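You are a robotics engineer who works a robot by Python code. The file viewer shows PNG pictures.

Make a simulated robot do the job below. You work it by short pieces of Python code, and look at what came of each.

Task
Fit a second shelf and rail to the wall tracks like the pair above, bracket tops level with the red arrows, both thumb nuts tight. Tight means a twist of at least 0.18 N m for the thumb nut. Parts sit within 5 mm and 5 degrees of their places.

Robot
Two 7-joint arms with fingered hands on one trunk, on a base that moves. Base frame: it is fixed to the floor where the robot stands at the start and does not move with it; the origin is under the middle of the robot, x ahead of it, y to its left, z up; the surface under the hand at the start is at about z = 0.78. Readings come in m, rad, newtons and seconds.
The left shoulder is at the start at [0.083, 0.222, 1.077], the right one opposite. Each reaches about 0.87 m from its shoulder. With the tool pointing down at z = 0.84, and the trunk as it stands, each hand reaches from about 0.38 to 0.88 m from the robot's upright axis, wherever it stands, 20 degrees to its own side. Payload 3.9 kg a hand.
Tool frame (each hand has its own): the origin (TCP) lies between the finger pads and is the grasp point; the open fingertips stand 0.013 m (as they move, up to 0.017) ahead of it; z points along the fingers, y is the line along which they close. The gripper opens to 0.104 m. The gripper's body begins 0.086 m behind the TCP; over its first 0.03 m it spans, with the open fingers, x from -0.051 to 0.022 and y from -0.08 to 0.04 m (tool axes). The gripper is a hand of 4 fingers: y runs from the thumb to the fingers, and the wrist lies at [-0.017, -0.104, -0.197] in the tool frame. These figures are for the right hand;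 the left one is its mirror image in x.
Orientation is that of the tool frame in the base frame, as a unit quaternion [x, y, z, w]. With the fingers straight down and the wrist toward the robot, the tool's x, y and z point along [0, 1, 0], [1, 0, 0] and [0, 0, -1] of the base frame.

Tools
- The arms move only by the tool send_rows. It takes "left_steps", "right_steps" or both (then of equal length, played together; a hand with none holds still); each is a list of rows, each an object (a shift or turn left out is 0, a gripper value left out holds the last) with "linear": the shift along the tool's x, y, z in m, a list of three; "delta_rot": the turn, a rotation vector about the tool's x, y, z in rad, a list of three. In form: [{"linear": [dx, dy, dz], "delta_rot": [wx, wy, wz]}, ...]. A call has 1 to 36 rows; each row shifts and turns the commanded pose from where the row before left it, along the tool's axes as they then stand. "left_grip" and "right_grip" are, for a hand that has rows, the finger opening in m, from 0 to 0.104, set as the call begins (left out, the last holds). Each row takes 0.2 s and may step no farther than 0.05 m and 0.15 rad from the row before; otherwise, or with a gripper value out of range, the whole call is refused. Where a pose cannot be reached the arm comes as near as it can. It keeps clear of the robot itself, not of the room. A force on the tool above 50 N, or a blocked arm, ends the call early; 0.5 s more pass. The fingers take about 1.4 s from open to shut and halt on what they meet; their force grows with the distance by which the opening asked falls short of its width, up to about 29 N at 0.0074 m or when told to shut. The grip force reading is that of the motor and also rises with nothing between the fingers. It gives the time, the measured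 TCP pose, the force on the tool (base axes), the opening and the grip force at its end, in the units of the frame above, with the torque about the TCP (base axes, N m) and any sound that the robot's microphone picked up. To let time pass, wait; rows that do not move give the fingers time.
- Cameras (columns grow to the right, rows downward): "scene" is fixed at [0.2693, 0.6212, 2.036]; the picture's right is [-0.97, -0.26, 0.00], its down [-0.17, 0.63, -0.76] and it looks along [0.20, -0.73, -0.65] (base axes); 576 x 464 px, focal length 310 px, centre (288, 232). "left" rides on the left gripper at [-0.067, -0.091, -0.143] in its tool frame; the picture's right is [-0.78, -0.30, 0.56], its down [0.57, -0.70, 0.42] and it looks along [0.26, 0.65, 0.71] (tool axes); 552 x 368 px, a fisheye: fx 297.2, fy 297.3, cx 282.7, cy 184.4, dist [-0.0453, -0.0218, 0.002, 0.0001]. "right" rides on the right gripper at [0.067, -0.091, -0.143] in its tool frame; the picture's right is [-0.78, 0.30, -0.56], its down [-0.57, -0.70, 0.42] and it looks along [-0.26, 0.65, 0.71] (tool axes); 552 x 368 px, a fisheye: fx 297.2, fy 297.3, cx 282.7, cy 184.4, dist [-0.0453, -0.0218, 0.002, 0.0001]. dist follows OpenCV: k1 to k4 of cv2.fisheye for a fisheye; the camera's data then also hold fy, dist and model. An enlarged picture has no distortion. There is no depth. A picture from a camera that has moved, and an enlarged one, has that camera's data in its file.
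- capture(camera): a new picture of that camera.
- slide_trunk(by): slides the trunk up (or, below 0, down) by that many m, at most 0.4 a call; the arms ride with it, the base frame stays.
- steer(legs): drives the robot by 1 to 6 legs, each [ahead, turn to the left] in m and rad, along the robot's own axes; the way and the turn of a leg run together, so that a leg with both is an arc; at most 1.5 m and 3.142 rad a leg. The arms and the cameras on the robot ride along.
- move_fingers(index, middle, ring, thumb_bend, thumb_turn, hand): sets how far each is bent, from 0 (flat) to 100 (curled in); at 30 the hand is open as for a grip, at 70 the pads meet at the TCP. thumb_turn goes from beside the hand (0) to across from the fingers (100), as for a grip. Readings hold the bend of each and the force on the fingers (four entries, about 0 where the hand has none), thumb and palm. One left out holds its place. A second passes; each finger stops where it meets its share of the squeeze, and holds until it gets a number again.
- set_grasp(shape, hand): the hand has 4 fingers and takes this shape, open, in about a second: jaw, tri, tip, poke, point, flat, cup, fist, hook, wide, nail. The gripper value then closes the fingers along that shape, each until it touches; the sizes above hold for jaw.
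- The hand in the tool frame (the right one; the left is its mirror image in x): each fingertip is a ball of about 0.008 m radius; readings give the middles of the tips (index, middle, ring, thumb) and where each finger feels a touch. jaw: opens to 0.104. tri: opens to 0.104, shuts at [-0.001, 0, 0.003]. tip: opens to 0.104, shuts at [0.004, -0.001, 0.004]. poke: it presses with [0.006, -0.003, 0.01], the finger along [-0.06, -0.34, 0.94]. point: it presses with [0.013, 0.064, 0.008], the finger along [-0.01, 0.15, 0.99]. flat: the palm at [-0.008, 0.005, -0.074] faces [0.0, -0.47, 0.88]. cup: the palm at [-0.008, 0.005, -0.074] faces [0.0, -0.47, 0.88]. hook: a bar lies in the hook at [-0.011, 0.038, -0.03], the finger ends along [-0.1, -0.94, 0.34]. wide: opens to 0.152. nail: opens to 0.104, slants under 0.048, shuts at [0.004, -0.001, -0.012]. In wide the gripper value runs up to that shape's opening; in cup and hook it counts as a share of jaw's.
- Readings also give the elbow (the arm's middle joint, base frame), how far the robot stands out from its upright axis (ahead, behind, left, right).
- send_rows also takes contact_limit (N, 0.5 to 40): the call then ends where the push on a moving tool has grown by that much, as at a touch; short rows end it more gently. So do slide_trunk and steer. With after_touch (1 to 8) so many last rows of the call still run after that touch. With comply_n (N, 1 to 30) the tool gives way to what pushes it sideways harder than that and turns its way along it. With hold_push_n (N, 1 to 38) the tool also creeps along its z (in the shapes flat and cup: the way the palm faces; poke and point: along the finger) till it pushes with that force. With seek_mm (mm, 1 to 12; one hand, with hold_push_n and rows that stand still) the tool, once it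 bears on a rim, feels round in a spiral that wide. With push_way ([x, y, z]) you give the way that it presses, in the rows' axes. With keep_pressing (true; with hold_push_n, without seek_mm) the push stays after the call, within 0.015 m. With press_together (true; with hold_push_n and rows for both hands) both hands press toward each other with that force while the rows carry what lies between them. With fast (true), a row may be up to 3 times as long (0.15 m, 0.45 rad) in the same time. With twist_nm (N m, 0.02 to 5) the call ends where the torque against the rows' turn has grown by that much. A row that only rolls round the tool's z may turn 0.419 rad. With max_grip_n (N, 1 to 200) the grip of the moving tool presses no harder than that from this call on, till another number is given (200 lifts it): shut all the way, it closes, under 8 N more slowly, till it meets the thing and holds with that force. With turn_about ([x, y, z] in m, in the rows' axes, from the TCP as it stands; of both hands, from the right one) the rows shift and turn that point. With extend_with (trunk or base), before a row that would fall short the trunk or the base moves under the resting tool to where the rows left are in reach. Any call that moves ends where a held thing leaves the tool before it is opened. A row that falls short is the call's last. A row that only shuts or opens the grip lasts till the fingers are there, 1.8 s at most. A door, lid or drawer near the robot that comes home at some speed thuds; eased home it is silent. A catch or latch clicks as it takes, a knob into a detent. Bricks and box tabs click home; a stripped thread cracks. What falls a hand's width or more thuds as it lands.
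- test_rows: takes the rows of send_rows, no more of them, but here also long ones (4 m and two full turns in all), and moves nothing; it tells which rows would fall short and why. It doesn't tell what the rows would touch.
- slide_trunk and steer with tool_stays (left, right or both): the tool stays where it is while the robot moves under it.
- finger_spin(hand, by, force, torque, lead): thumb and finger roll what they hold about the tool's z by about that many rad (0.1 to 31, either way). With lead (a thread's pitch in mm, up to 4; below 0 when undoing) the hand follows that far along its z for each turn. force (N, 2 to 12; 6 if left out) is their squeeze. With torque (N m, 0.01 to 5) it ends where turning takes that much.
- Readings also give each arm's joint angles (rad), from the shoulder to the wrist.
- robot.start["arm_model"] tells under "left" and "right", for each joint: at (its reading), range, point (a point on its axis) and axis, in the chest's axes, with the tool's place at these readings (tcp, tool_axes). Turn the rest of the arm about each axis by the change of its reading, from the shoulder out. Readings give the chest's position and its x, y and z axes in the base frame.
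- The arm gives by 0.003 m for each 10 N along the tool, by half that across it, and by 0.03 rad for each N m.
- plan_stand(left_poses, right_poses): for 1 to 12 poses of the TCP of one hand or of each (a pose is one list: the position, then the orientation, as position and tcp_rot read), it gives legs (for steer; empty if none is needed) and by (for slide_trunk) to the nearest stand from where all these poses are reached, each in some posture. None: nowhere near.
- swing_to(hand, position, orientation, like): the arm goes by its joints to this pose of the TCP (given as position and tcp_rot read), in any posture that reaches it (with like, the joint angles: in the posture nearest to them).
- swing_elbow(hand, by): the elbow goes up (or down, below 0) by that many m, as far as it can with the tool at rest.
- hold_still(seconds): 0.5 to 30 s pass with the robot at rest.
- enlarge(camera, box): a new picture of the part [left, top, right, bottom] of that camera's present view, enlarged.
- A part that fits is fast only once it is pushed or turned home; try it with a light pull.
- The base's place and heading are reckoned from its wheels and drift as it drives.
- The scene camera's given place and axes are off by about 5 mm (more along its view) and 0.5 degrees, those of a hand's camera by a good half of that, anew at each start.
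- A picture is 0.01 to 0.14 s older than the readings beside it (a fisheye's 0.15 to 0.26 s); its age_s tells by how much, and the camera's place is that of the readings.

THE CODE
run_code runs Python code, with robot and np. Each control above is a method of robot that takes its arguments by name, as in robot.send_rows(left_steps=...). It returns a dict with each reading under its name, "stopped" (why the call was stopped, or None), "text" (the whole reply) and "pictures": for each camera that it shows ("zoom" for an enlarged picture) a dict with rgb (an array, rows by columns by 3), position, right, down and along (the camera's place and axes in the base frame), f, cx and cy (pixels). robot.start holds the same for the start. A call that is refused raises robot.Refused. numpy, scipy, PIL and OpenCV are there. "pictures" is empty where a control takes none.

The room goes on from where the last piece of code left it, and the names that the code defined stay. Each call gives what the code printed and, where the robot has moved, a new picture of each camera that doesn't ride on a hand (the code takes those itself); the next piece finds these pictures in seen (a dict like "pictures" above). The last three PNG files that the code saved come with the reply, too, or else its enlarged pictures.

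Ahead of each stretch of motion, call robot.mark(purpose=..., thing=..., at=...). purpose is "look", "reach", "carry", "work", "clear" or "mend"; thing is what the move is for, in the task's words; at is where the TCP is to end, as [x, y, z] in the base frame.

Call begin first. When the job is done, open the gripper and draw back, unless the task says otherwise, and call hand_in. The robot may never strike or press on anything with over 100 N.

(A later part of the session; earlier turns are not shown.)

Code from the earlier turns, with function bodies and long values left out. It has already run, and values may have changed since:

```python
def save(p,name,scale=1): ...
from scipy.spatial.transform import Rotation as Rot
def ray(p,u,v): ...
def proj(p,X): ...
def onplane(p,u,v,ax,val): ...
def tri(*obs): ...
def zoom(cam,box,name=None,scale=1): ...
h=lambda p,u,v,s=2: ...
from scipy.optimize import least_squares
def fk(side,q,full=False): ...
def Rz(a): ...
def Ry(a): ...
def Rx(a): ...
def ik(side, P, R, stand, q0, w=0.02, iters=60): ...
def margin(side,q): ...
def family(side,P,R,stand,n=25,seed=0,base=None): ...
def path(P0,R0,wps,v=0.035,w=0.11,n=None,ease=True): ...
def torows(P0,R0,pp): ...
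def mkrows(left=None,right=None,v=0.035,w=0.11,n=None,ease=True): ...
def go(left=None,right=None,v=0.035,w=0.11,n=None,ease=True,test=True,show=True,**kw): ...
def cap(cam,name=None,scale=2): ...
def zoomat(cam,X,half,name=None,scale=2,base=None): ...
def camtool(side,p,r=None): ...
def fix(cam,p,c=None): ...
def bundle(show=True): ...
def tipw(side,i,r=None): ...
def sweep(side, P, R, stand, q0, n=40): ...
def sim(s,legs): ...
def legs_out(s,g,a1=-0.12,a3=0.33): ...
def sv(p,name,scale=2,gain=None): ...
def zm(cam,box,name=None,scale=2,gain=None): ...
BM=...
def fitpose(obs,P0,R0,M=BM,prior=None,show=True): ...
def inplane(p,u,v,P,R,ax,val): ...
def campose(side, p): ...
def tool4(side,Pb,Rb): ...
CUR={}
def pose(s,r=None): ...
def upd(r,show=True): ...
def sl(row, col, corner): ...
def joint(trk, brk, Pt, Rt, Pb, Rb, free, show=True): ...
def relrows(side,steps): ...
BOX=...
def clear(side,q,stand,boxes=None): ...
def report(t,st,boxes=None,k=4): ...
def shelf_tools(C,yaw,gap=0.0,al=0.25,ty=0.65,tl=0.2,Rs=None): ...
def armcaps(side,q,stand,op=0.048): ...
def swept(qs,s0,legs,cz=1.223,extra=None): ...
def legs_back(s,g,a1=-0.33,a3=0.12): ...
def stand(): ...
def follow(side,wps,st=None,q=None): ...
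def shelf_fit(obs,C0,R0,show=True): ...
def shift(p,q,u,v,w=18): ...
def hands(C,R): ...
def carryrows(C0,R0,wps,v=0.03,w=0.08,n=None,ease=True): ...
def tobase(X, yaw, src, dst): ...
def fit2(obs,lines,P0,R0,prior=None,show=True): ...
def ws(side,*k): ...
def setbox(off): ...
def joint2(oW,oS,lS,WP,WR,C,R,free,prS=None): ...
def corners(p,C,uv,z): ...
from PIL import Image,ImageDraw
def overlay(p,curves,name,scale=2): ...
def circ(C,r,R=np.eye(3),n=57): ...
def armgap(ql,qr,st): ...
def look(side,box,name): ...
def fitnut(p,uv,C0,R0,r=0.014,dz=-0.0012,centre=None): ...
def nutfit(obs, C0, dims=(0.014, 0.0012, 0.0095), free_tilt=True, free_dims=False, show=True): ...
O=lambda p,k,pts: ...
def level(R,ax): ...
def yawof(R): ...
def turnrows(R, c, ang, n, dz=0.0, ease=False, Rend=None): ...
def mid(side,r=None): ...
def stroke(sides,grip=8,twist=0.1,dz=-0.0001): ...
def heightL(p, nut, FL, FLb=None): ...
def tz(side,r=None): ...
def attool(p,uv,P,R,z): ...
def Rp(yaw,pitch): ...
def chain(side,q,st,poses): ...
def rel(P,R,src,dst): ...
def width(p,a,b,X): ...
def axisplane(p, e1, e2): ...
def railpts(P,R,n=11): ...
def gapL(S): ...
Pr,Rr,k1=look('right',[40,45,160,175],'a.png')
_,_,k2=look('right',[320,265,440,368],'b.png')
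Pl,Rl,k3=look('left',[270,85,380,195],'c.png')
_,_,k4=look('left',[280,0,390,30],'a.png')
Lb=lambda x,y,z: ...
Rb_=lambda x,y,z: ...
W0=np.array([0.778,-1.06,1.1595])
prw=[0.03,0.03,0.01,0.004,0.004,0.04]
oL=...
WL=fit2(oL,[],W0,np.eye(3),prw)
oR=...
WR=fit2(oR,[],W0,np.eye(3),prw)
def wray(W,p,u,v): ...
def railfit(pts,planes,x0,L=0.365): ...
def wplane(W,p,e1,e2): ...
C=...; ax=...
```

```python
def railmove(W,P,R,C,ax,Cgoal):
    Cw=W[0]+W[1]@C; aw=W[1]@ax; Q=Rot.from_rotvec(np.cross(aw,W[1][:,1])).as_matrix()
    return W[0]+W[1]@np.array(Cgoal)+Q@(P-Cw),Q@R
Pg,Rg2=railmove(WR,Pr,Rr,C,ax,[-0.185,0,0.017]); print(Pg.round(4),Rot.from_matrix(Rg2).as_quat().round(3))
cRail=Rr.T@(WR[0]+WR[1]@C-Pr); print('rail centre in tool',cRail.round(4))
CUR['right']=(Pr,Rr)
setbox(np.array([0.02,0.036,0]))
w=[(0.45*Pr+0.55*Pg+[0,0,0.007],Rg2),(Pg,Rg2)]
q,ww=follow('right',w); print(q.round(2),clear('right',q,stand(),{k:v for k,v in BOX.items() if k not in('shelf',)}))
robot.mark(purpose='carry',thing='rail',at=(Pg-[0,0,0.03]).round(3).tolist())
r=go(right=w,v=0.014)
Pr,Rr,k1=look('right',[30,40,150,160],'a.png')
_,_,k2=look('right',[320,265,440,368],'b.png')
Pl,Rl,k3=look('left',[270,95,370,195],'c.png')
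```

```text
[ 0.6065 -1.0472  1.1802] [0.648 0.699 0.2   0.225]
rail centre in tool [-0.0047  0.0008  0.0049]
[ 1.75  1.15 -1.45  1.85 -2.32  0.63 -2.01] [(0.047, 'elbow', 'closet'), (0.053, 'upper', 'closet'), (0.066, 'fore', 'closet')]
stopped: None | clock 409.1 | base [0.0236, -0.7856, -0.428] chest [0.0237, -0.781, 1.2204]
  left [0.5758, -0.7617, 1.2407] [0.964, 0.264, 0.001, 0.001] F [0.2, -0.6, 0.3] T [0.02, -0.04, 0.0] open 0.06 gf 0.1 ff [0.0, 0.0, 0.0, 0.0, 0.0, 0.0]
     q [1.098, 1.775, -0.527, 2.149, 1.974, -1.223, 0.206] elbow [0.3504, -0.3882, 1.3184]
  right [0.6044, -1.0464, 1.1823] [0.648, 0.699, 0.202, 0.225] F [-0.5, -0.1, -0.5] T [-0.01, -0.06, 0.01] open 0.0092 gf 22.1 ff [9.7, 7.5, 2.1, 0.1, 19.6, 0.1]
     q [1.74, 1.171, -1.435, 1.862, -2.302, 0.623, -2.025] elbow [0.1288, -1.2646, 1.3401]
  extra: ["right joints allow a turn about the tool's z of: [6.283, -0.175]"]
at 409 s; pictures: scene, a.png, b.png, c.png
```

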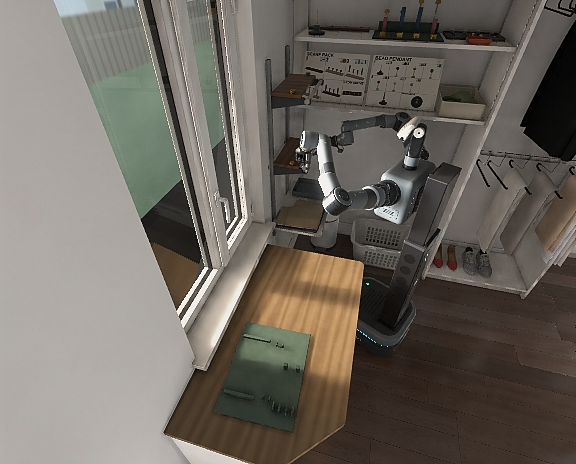

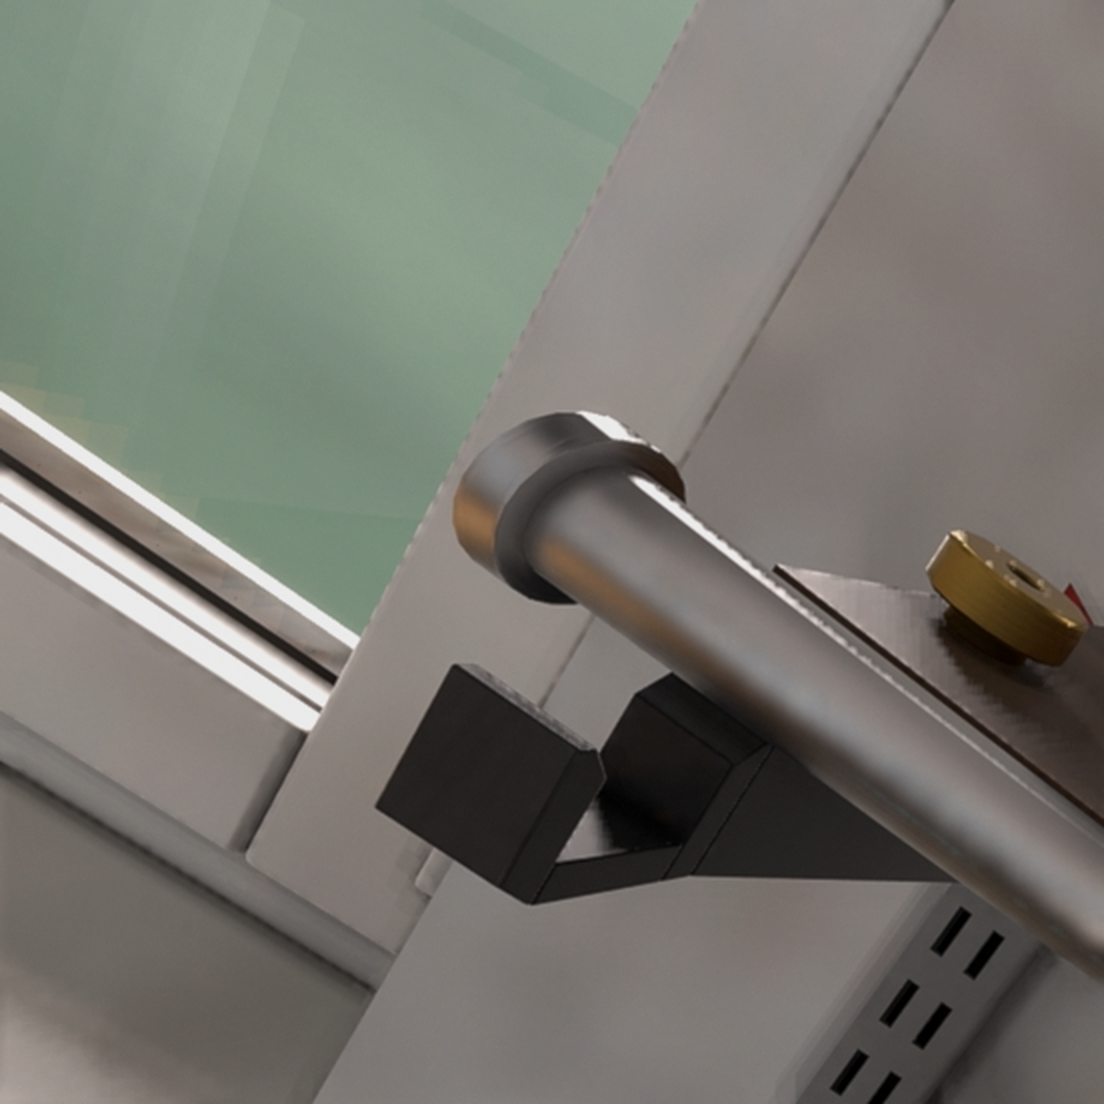

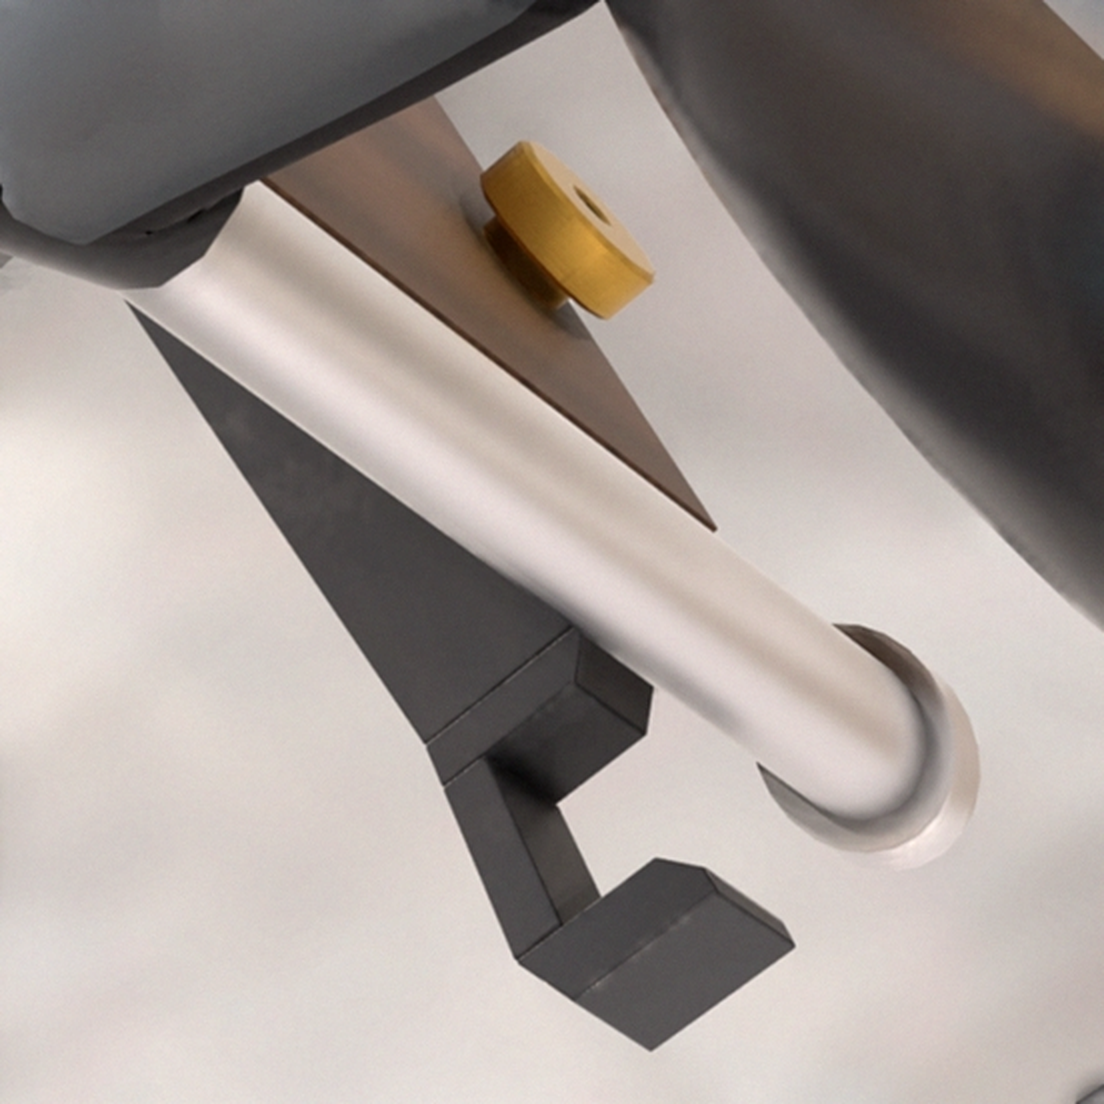

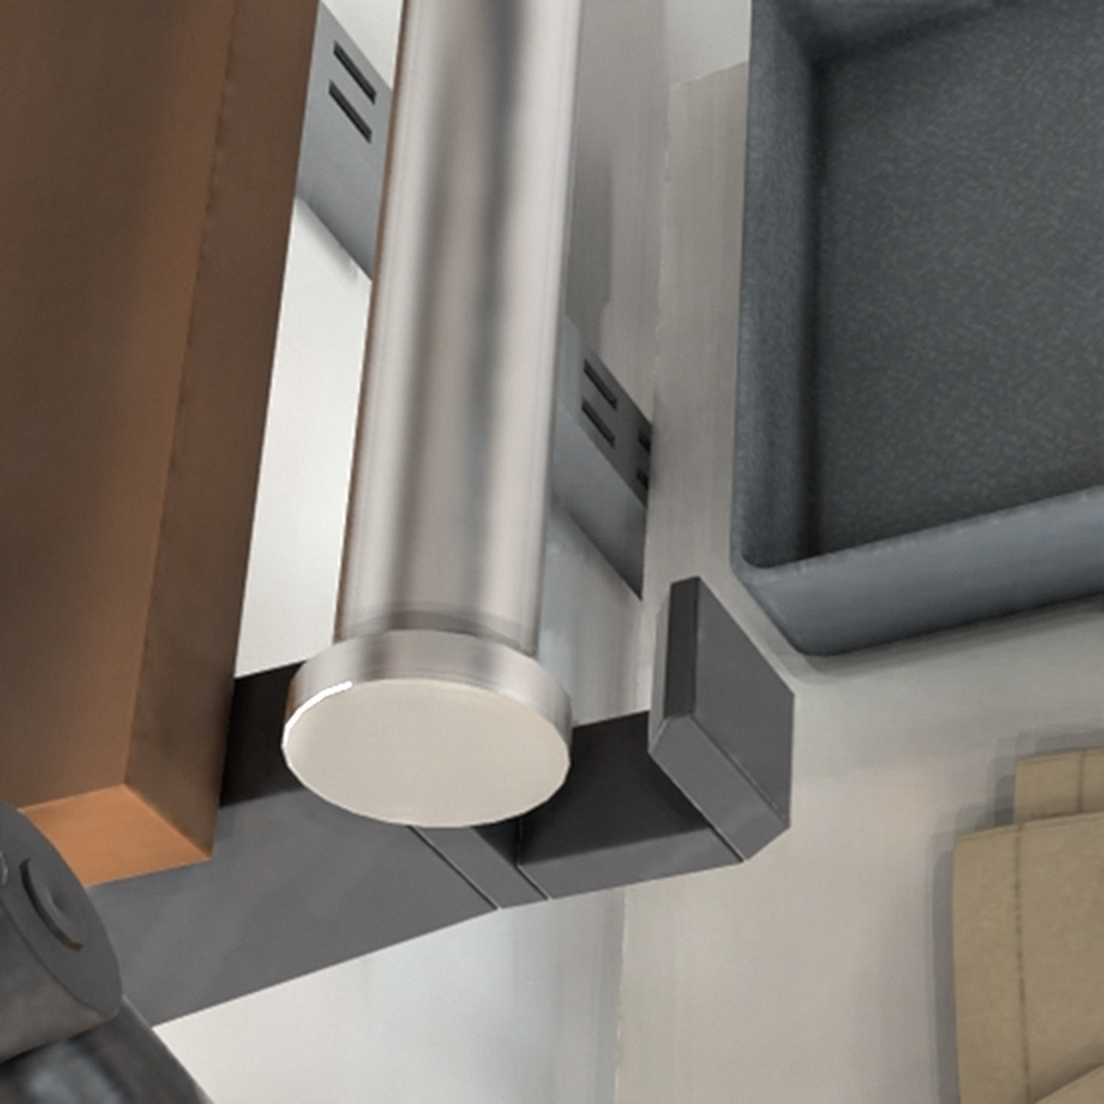

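```python
_,_,k4=look('left',[275,0,385,60],'a.png')
```

```text
at 409 s; pictures: a.png
```

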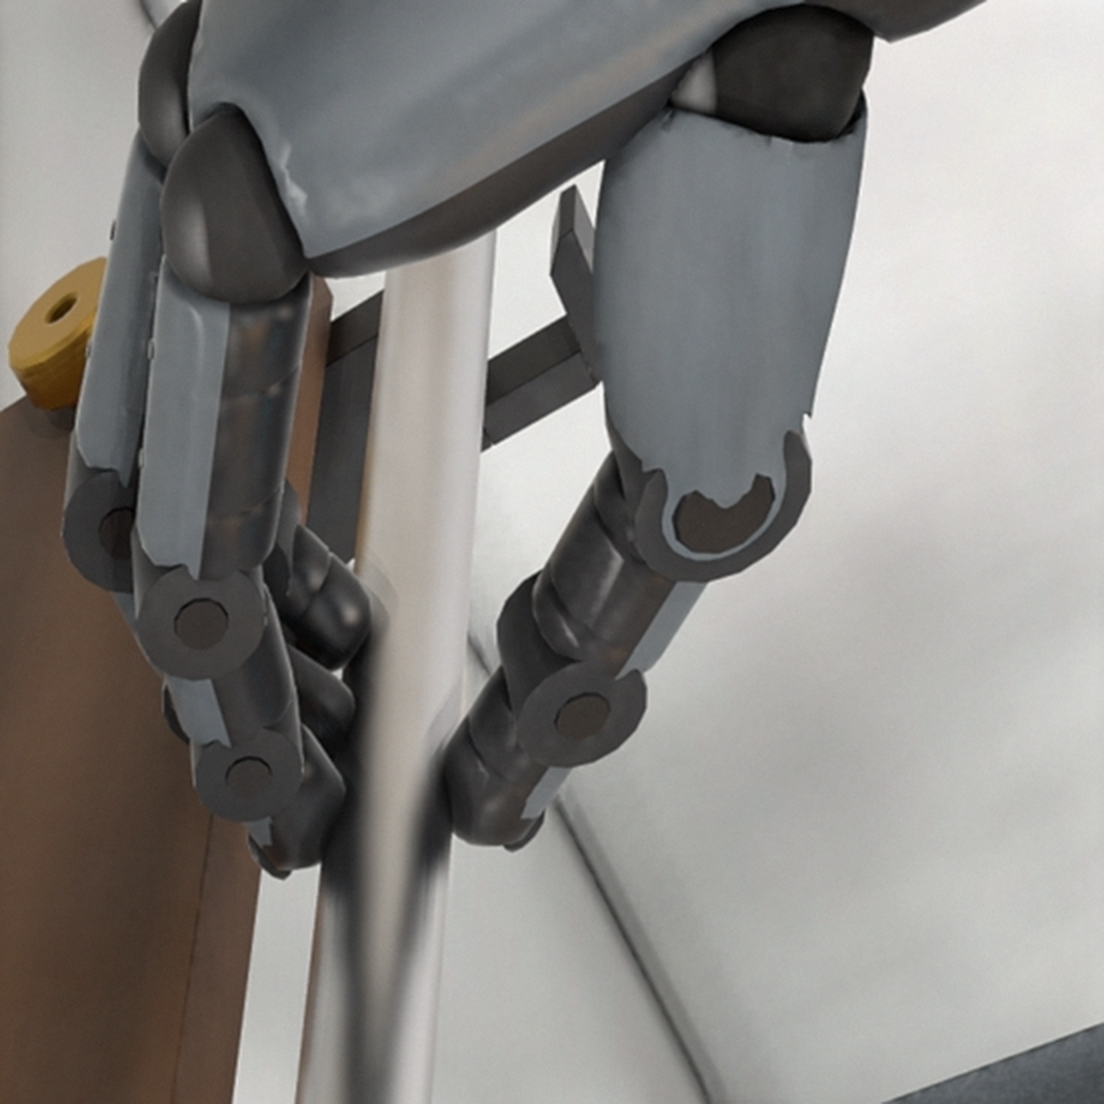

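```python
W0=np.array([0.795,-1.0477,1.1604])
oL=[(*h(k3,497,909),Lb(-.168,.008,-.0295)),(*h(k3,551,898),Lb(-.174,.008,-.0295)),(*h(k3,745,860),Lb(-.196,.008,-.0295)),(*h(k3,691,714),Lb(-.203,.008,-.001)),(*h(k3,699,576),Lb(-.203,-.008,-.001)),
    (*h(k4,494,445),Rb_(-.174,.008,-.0295)),(*h(k4,598,382),Rb_(-.196,.008,-.0295)),(*h(k4,573,231),Rb_(-.203,.008,-.001)),(*h(k4,576,186),Rb_(-.203,-.008,-.001))]
WL=fit2(oL,[],W0,np.eye(3),prw)
oR=[(*h(k1,455,665),Lb(-.203,.008,-.001)),(*h(k1,581,752),Lb(-.203,-.008,-.001)),(*h(k1,531,904),Lb(-.196,-.008,-.0295)),(*h(k1,691,875),Lb(-.168,-.008,-.0295)),(*h(k1,663,879),Lb(-.174,-.008,-.0295)),(*h(k1,671,673),Lb(-.168,.008,0)),
    (*h(k2,717,891),Rb_(-.203,.008,-.001)),(*h(k2,795,945),Rb_(-.203,-.008,-.001)),(*h(k2,517,960),Rb_(-.196,.008,-.0295)),(*h(k2,427,745),Rb_(-.168,.008,-.0295)),(*h(k2,444,786),Rb_(-.174,.008,-.0295))]
WR=fit2(oR,[],W0,np.eye(3),prw)
C,ax=railfit([(wray(WL,k3,426,752),1.005),(wray(WR,k1,590,522),1),(wray(WR,k2,853,738),-1)],[(wplane(WL,k4,((385,285),(297,1104)),((496,240),(430,1104))),(0.08,-0.12))],[-0.185,0,0.017])
```

```text
res mm [0.3 0.3 0.3 0.3 0.7 0.5 1.2 0.5 0.9] [] sd [0.0005 0.0011 0.0011 0.0028 0.0035 0.0016] 
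  -> [ 0.795  -1.0489  1.16  ] [-0.0095 -0.0017  0.0263]
res mm [0.5 0.4 0.5 0.7 1.  1.7 0.5 0.9 0.6 0.6 0.5] [] sd [0.0004 0.0002 0.0007 0.003  0.0034 0.0049] 
  -> [ 0.7953 -1.0492  1.1622] [-0.0088 -0.0051  0.0178]
res [-0.   0.1 -0.1  0.1 -0.1  0.1  0.1  0.   0.1 -0.1 -0.1  0.2] L 0.3657 
 centre [-0.1863  0.0014  0.0174] axis [0.0005 1.     0.0021] at brackets [-0.1862  0.17    0.0178] [-0.1864 -0.17    0.017 ]
at 409 s; pictures: none, as the robot has not moved
```

```python
r=upd(robot.send_rows(right_steps=relrows('right',[[0.0007,-0.0007,-0.004],[0.0006,-0.0007,-0.005]]+[[0,0,-0.005]]*3+[[0,0,-0.003]]+[[0,0,-0.002]]*5),contact_limit=3))
Pr,Rr,k1=look('right',[30,40,150,160],'a.png')
_,_,k2=look('right',[320,265,440,368],'b.png')
Pl,Rl,k3=look('left',[270,105,370,205],'c.png')
```

```text
stopped: stopped in row 10 (right hand): the force on the tool changed by as much as was asked; the commanded pose now lies on the row's line, as far along as the tool got | clock 411.6 | base [0.0236, -0.7856, -0.428] chest [0.0237, -0.7809, 1.2204]
  left [0.5758, -0.7615, 1.2405] [0.964, 0.264, 0.001, 0.001] F [0.2, -0.3, 0.4] T [0.04, -0.02, 0.01] open 0.06 gf 0.1 ff [0.0, 0.1, 0.0, 0.2, 0.0, 0.0]
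     q [1.096, 1.775, -0.527, 2.149, 1.974, -1.223, 0.206] elbow [0.3504, -0.3882, 1.3184]
  right [0.606, -1.0483, 1.1517] [0.648, 0.699, 0.202, 0.225] F [-0.5, 0.0, -1.4] T [0.03, 0.04, 0.02] open 0.0088 gf 22.3 ff [10.1, 7.9, 2.1, 0.0, 19.9, 0.0]
     q [1.674, 1.15, -1.426, 1.874, -2.412, 0.625, -1.958] elbow [0.1353, -1.2685, 1.3259]
  extra: ["right joints allow a turn about the tool's z of: [6.283, -0.349]", "stopped in row 10 (right hand): the force on the tool changed by as much as was asked; the commanded pose now lies on the row's line, as far along as the tool got"]
at 412 s; pictures: scene, a.png, b.png, c.png
```

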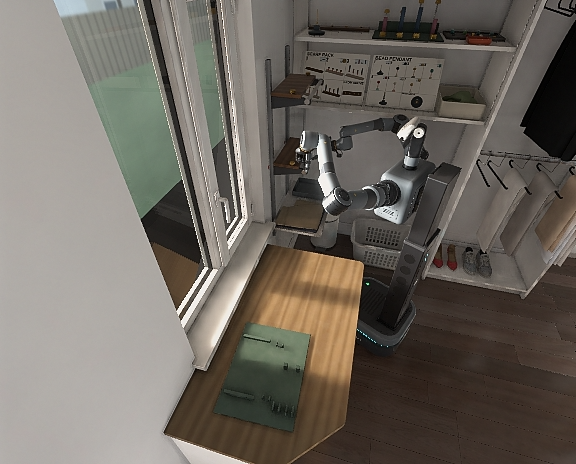

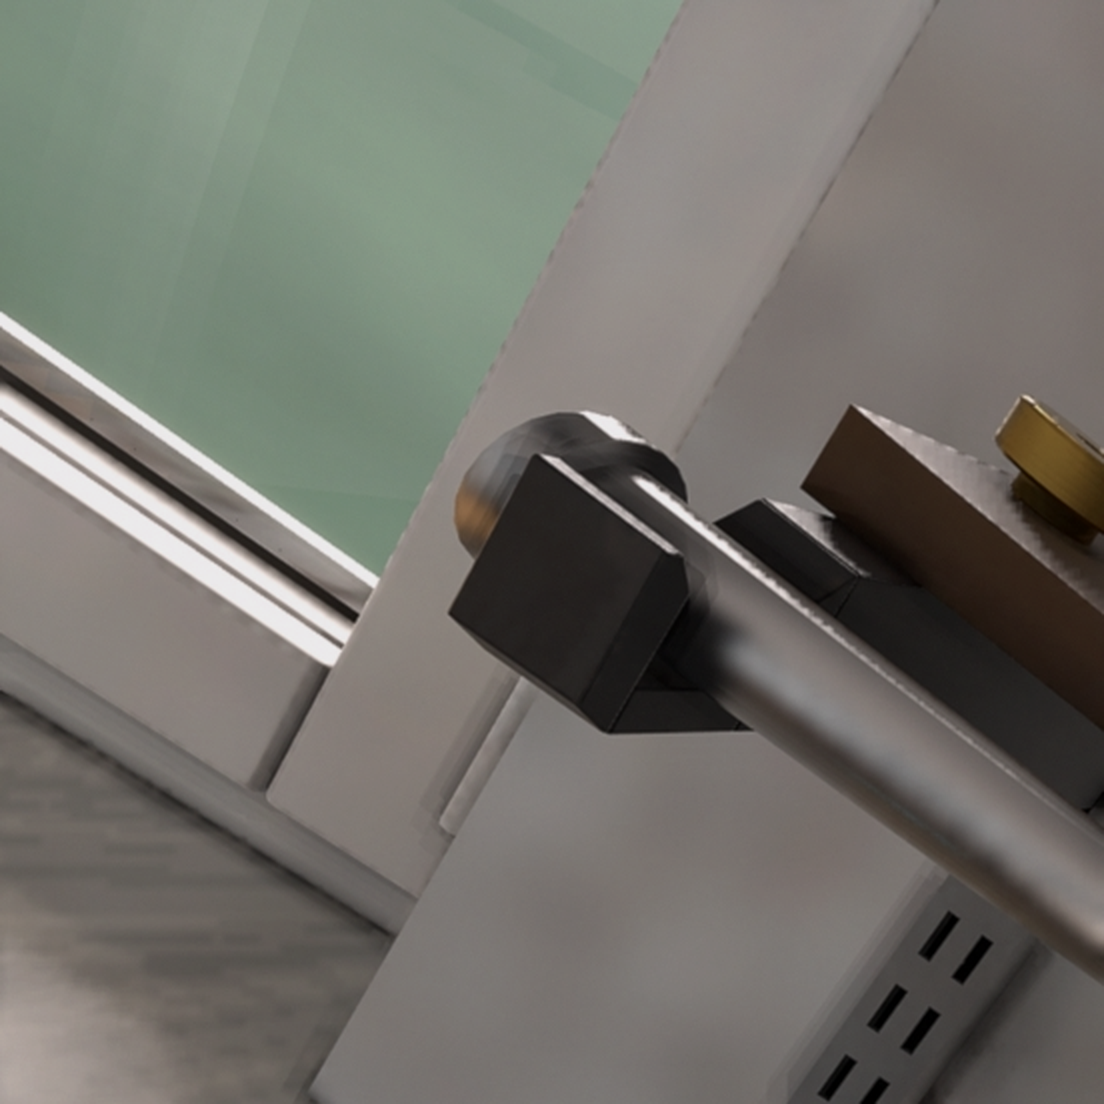

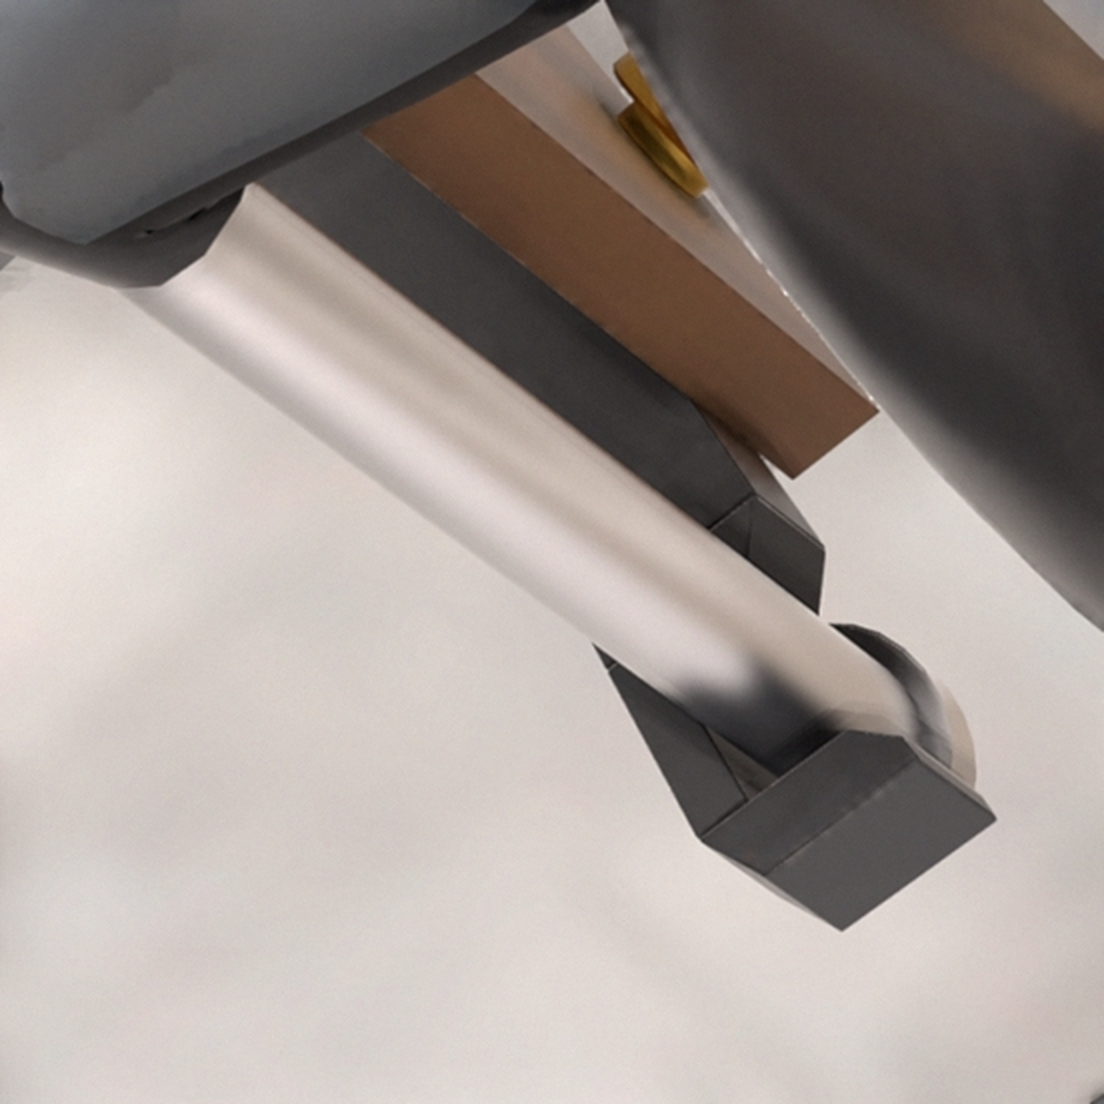

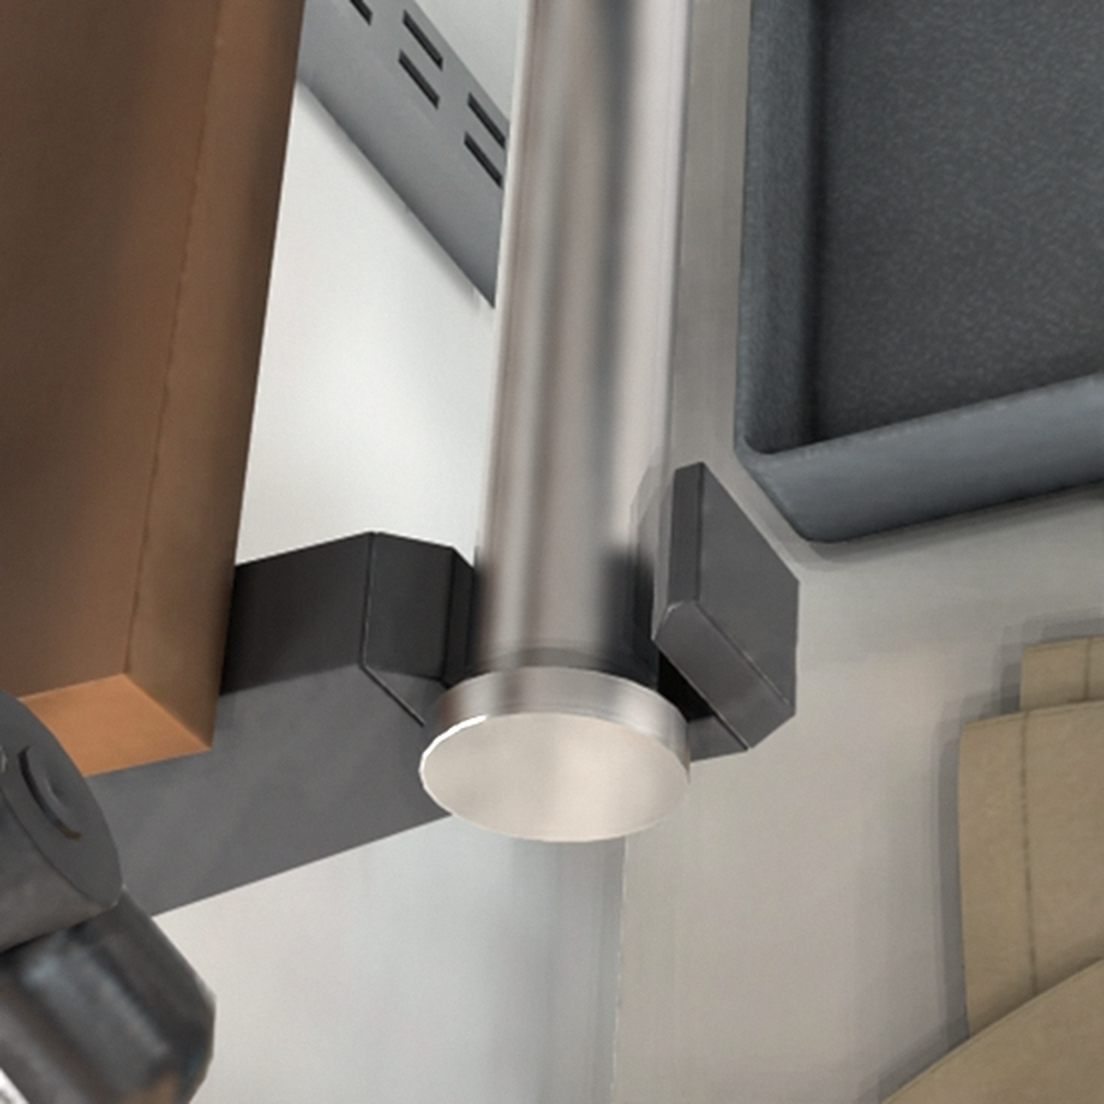

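```python
robot.mark(purpose='clear',thing='rail',at=[0.52,-1.055,1.225])
r=upd(robot.send_rows(right_steps=[{},{},{}]+[{'linear':[0,0,-z]} for z in (0.003,0.007,0.011,0.014)],right_grip=0.03))
print([l for l in r['text'].split('\n') if 'sound' in l])
if r['stopped'] is None:
    P,R=pose('right')
    r=go(right=[(np.array([0.52,-1.055,1.225]),R)],v=0.02,right_grip=0.08)
    print([l for l in r['text'].split('\n') if 'sound' in l])
pr=fix('right',cap('right','a.png')); pl=fix('left',cap('left','b.png'))
```

```text
stopped: None | clock 414.7 | base [0.0236, -0.7856, -0.428] chest [0.0238, -0.7809, 1.2204]
  left [0.5759, -0.7616, 1.2406] [0.964, 0.264, 0.001, 0.001] F [-0.4, -0.5, -1.0] T [0.0, 0.02, -0.02] open 0.06 gf 0.0 ff [0.0, 0.1, 0.0, 0.1, 0.1, 0.0]
     q [1.098, 1.775, -0.527, 2.149, 1.974, -1.223, 0.206] elbow [0.3504, -0.3882, 1.3184]
  right [0.5858, -1.0487, 1.1803] [0.649, 0.698, 0.202, 0.226] F [1.5, -1.1, -0.2] T [0.01, 0.01, -0.01] open 0.0302 gf 0.0 ff [0.0, 0.1, 0.1, 0.0, 0.0, 0.1]
     q [1.724, 1.225, -1.415, 1.936, -2.314, 0.642, -2.009] elbow [0.1139, -1.2697, 1.3388]
  extra: ["right joints allow a turn about the tool's z of: [5.934, -0.175]"]
[]
stopped: None | clock 416.1 | base [0.0236, -0.7856, -0.428] chest [0.0236, -0.7809, 1.2204]
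  left [0.5756, -0.7615, 1.2407] [0.964, 0.264, 0.001, 0.001] F [-0.2, -0.3, 0.4] T [0.03, 0.03, 0.01] open 0.06 gf 0.0 ff [0.0, 0.1, 0.0, 0.1, 0.0, 0.0]
     q [1.096, 1.775, -0.527, 2.149, 1.974, -1.223, 0.206] elbow [0.3504, -0.3882, 1.3184]
  right [0.5169, -1.0542, 1.2254] [0.648, 0.699, 0.202, 0.225] F [-0.4, -0.1, 0.3] T [-0.01, 0.05, 0.03] open 0.0808 gf 0.1 ff [0.0, 0.0, 0.1, 0.0, 0.1, 0.0]
     q [1.801, 1.459, -1.375, 2.126, -2.119, 0.668, -2.108] elbow [0.0482, -1.2805, 1.3539]
  extra: ["right joints allow a turn about the tool's z of: [5.76, -0.175]"]
[]
at 416 s; pictures: scene, a.png, b.png
```

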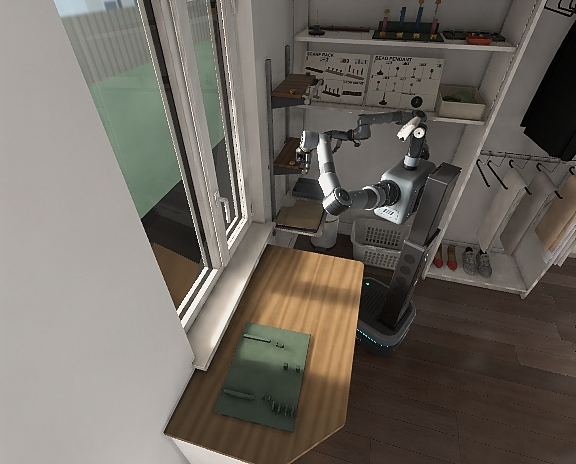

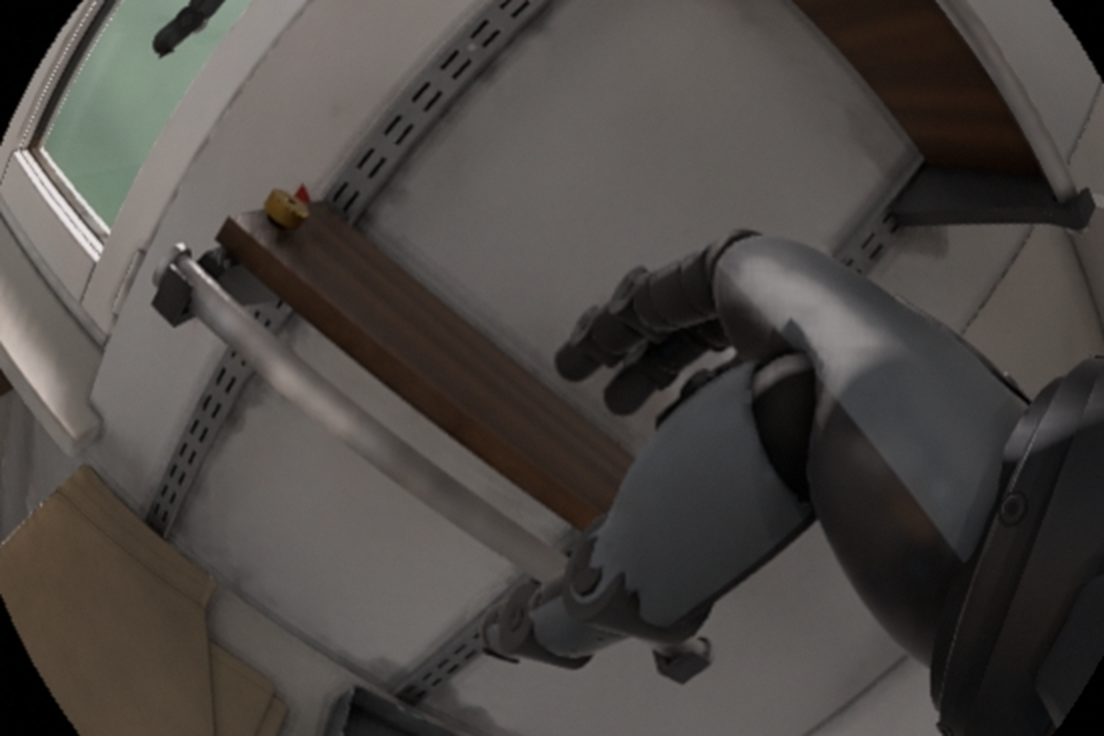

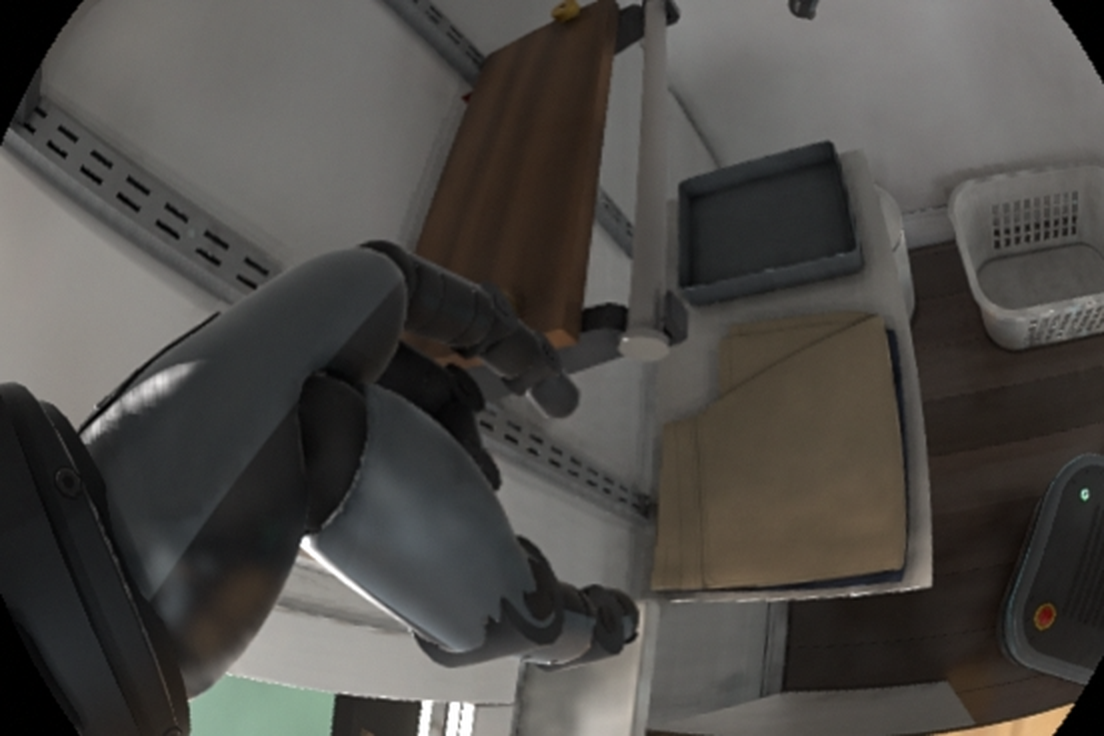

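```python
Pl,Rl,k3=look('left',[270,105,370,205],'a.png')
_,_,k4=look('left',[275,0,355,4],'b.png')
Pr,Rr,k1=look('right',[65,80,175,190],'c.png')
```

```text
at 416 s; pictures: a.png, b.png, c.png
```

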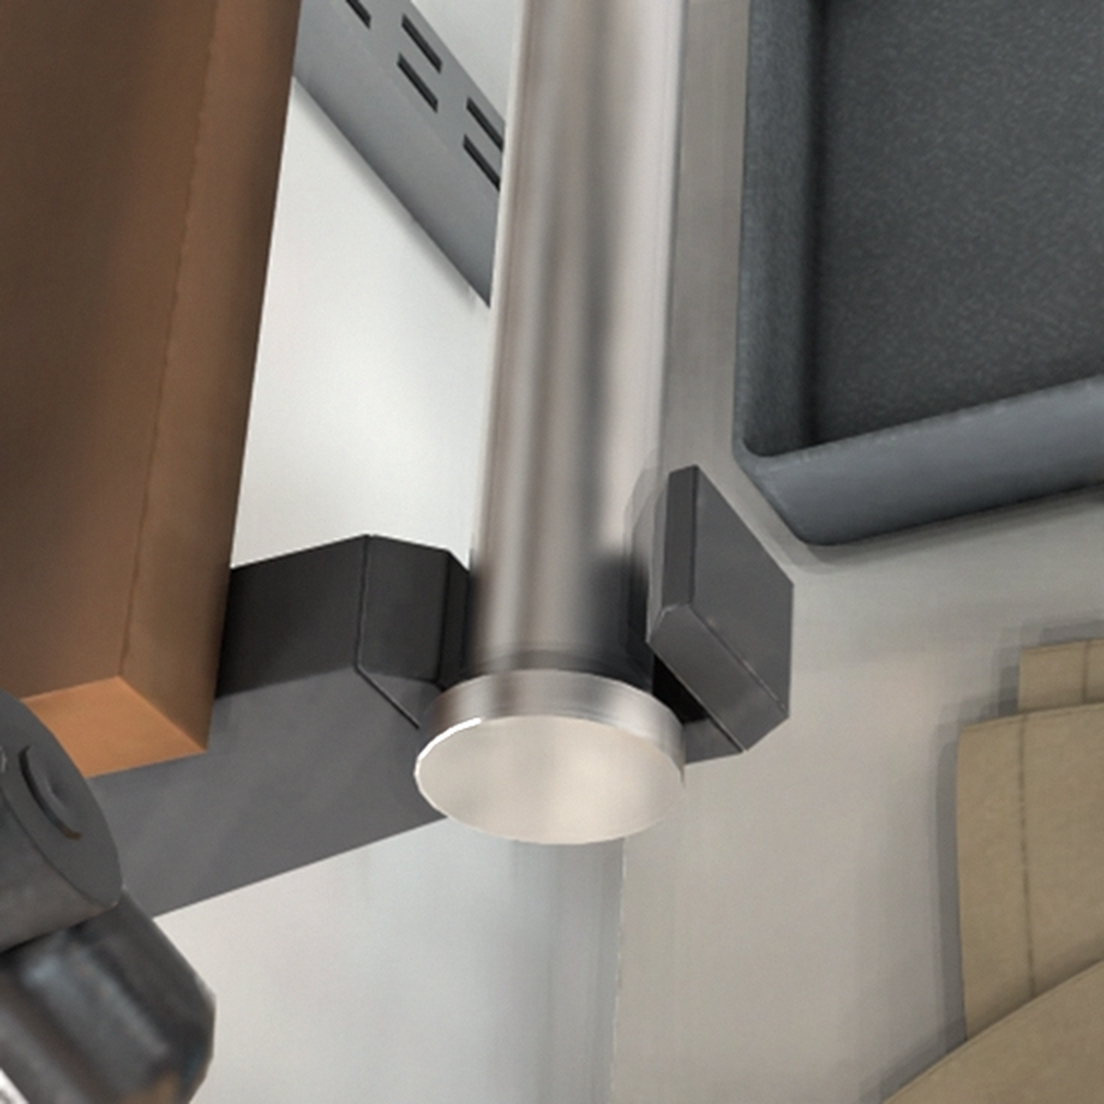

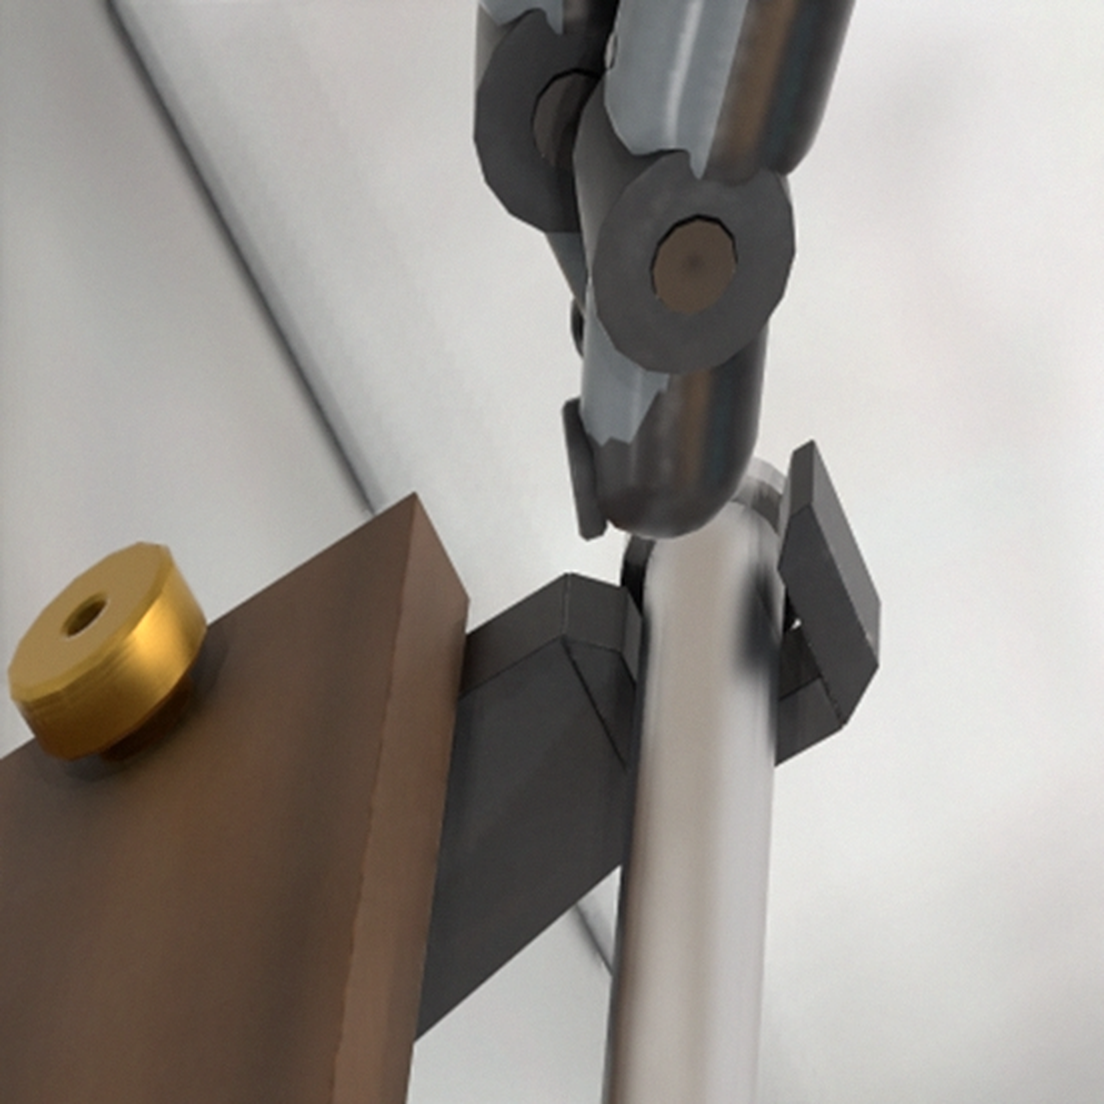

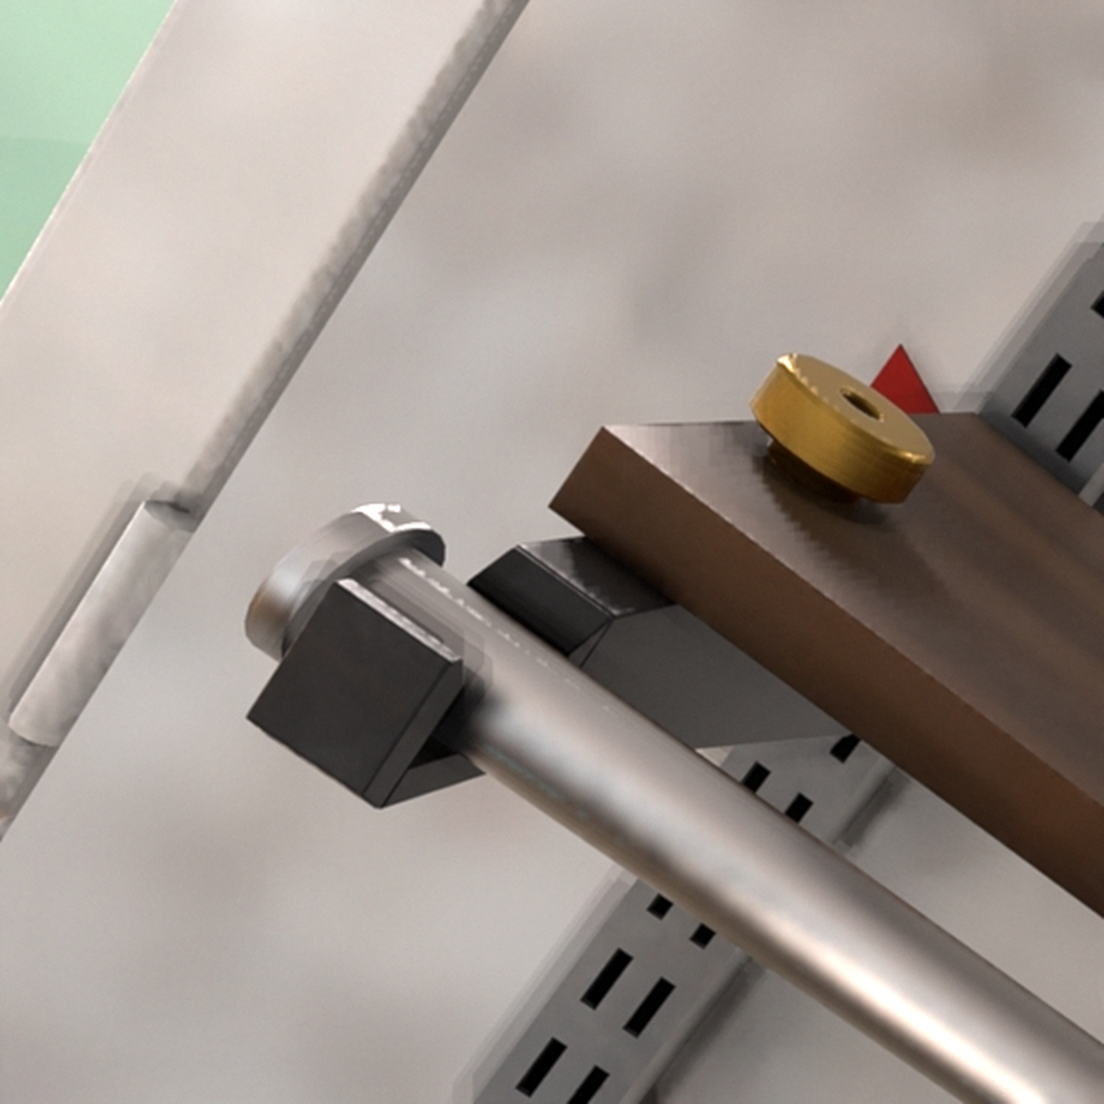

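```python
zs=zm('scene',[245,55,365,195],'a.png')
s_now=cap('scene'); s_0=robot.start['pictures']['scene']
Image.fromarray(np.hstack([s_0['rgb'],s_now['rgb']])).resize((1728,696),Image.LANCZOS).save('b.png')
_,_,k5=look('right',[480,50,552,130],'c.png')
```

```text
at 416 s; pictures: a.png, b.png, c.png
```

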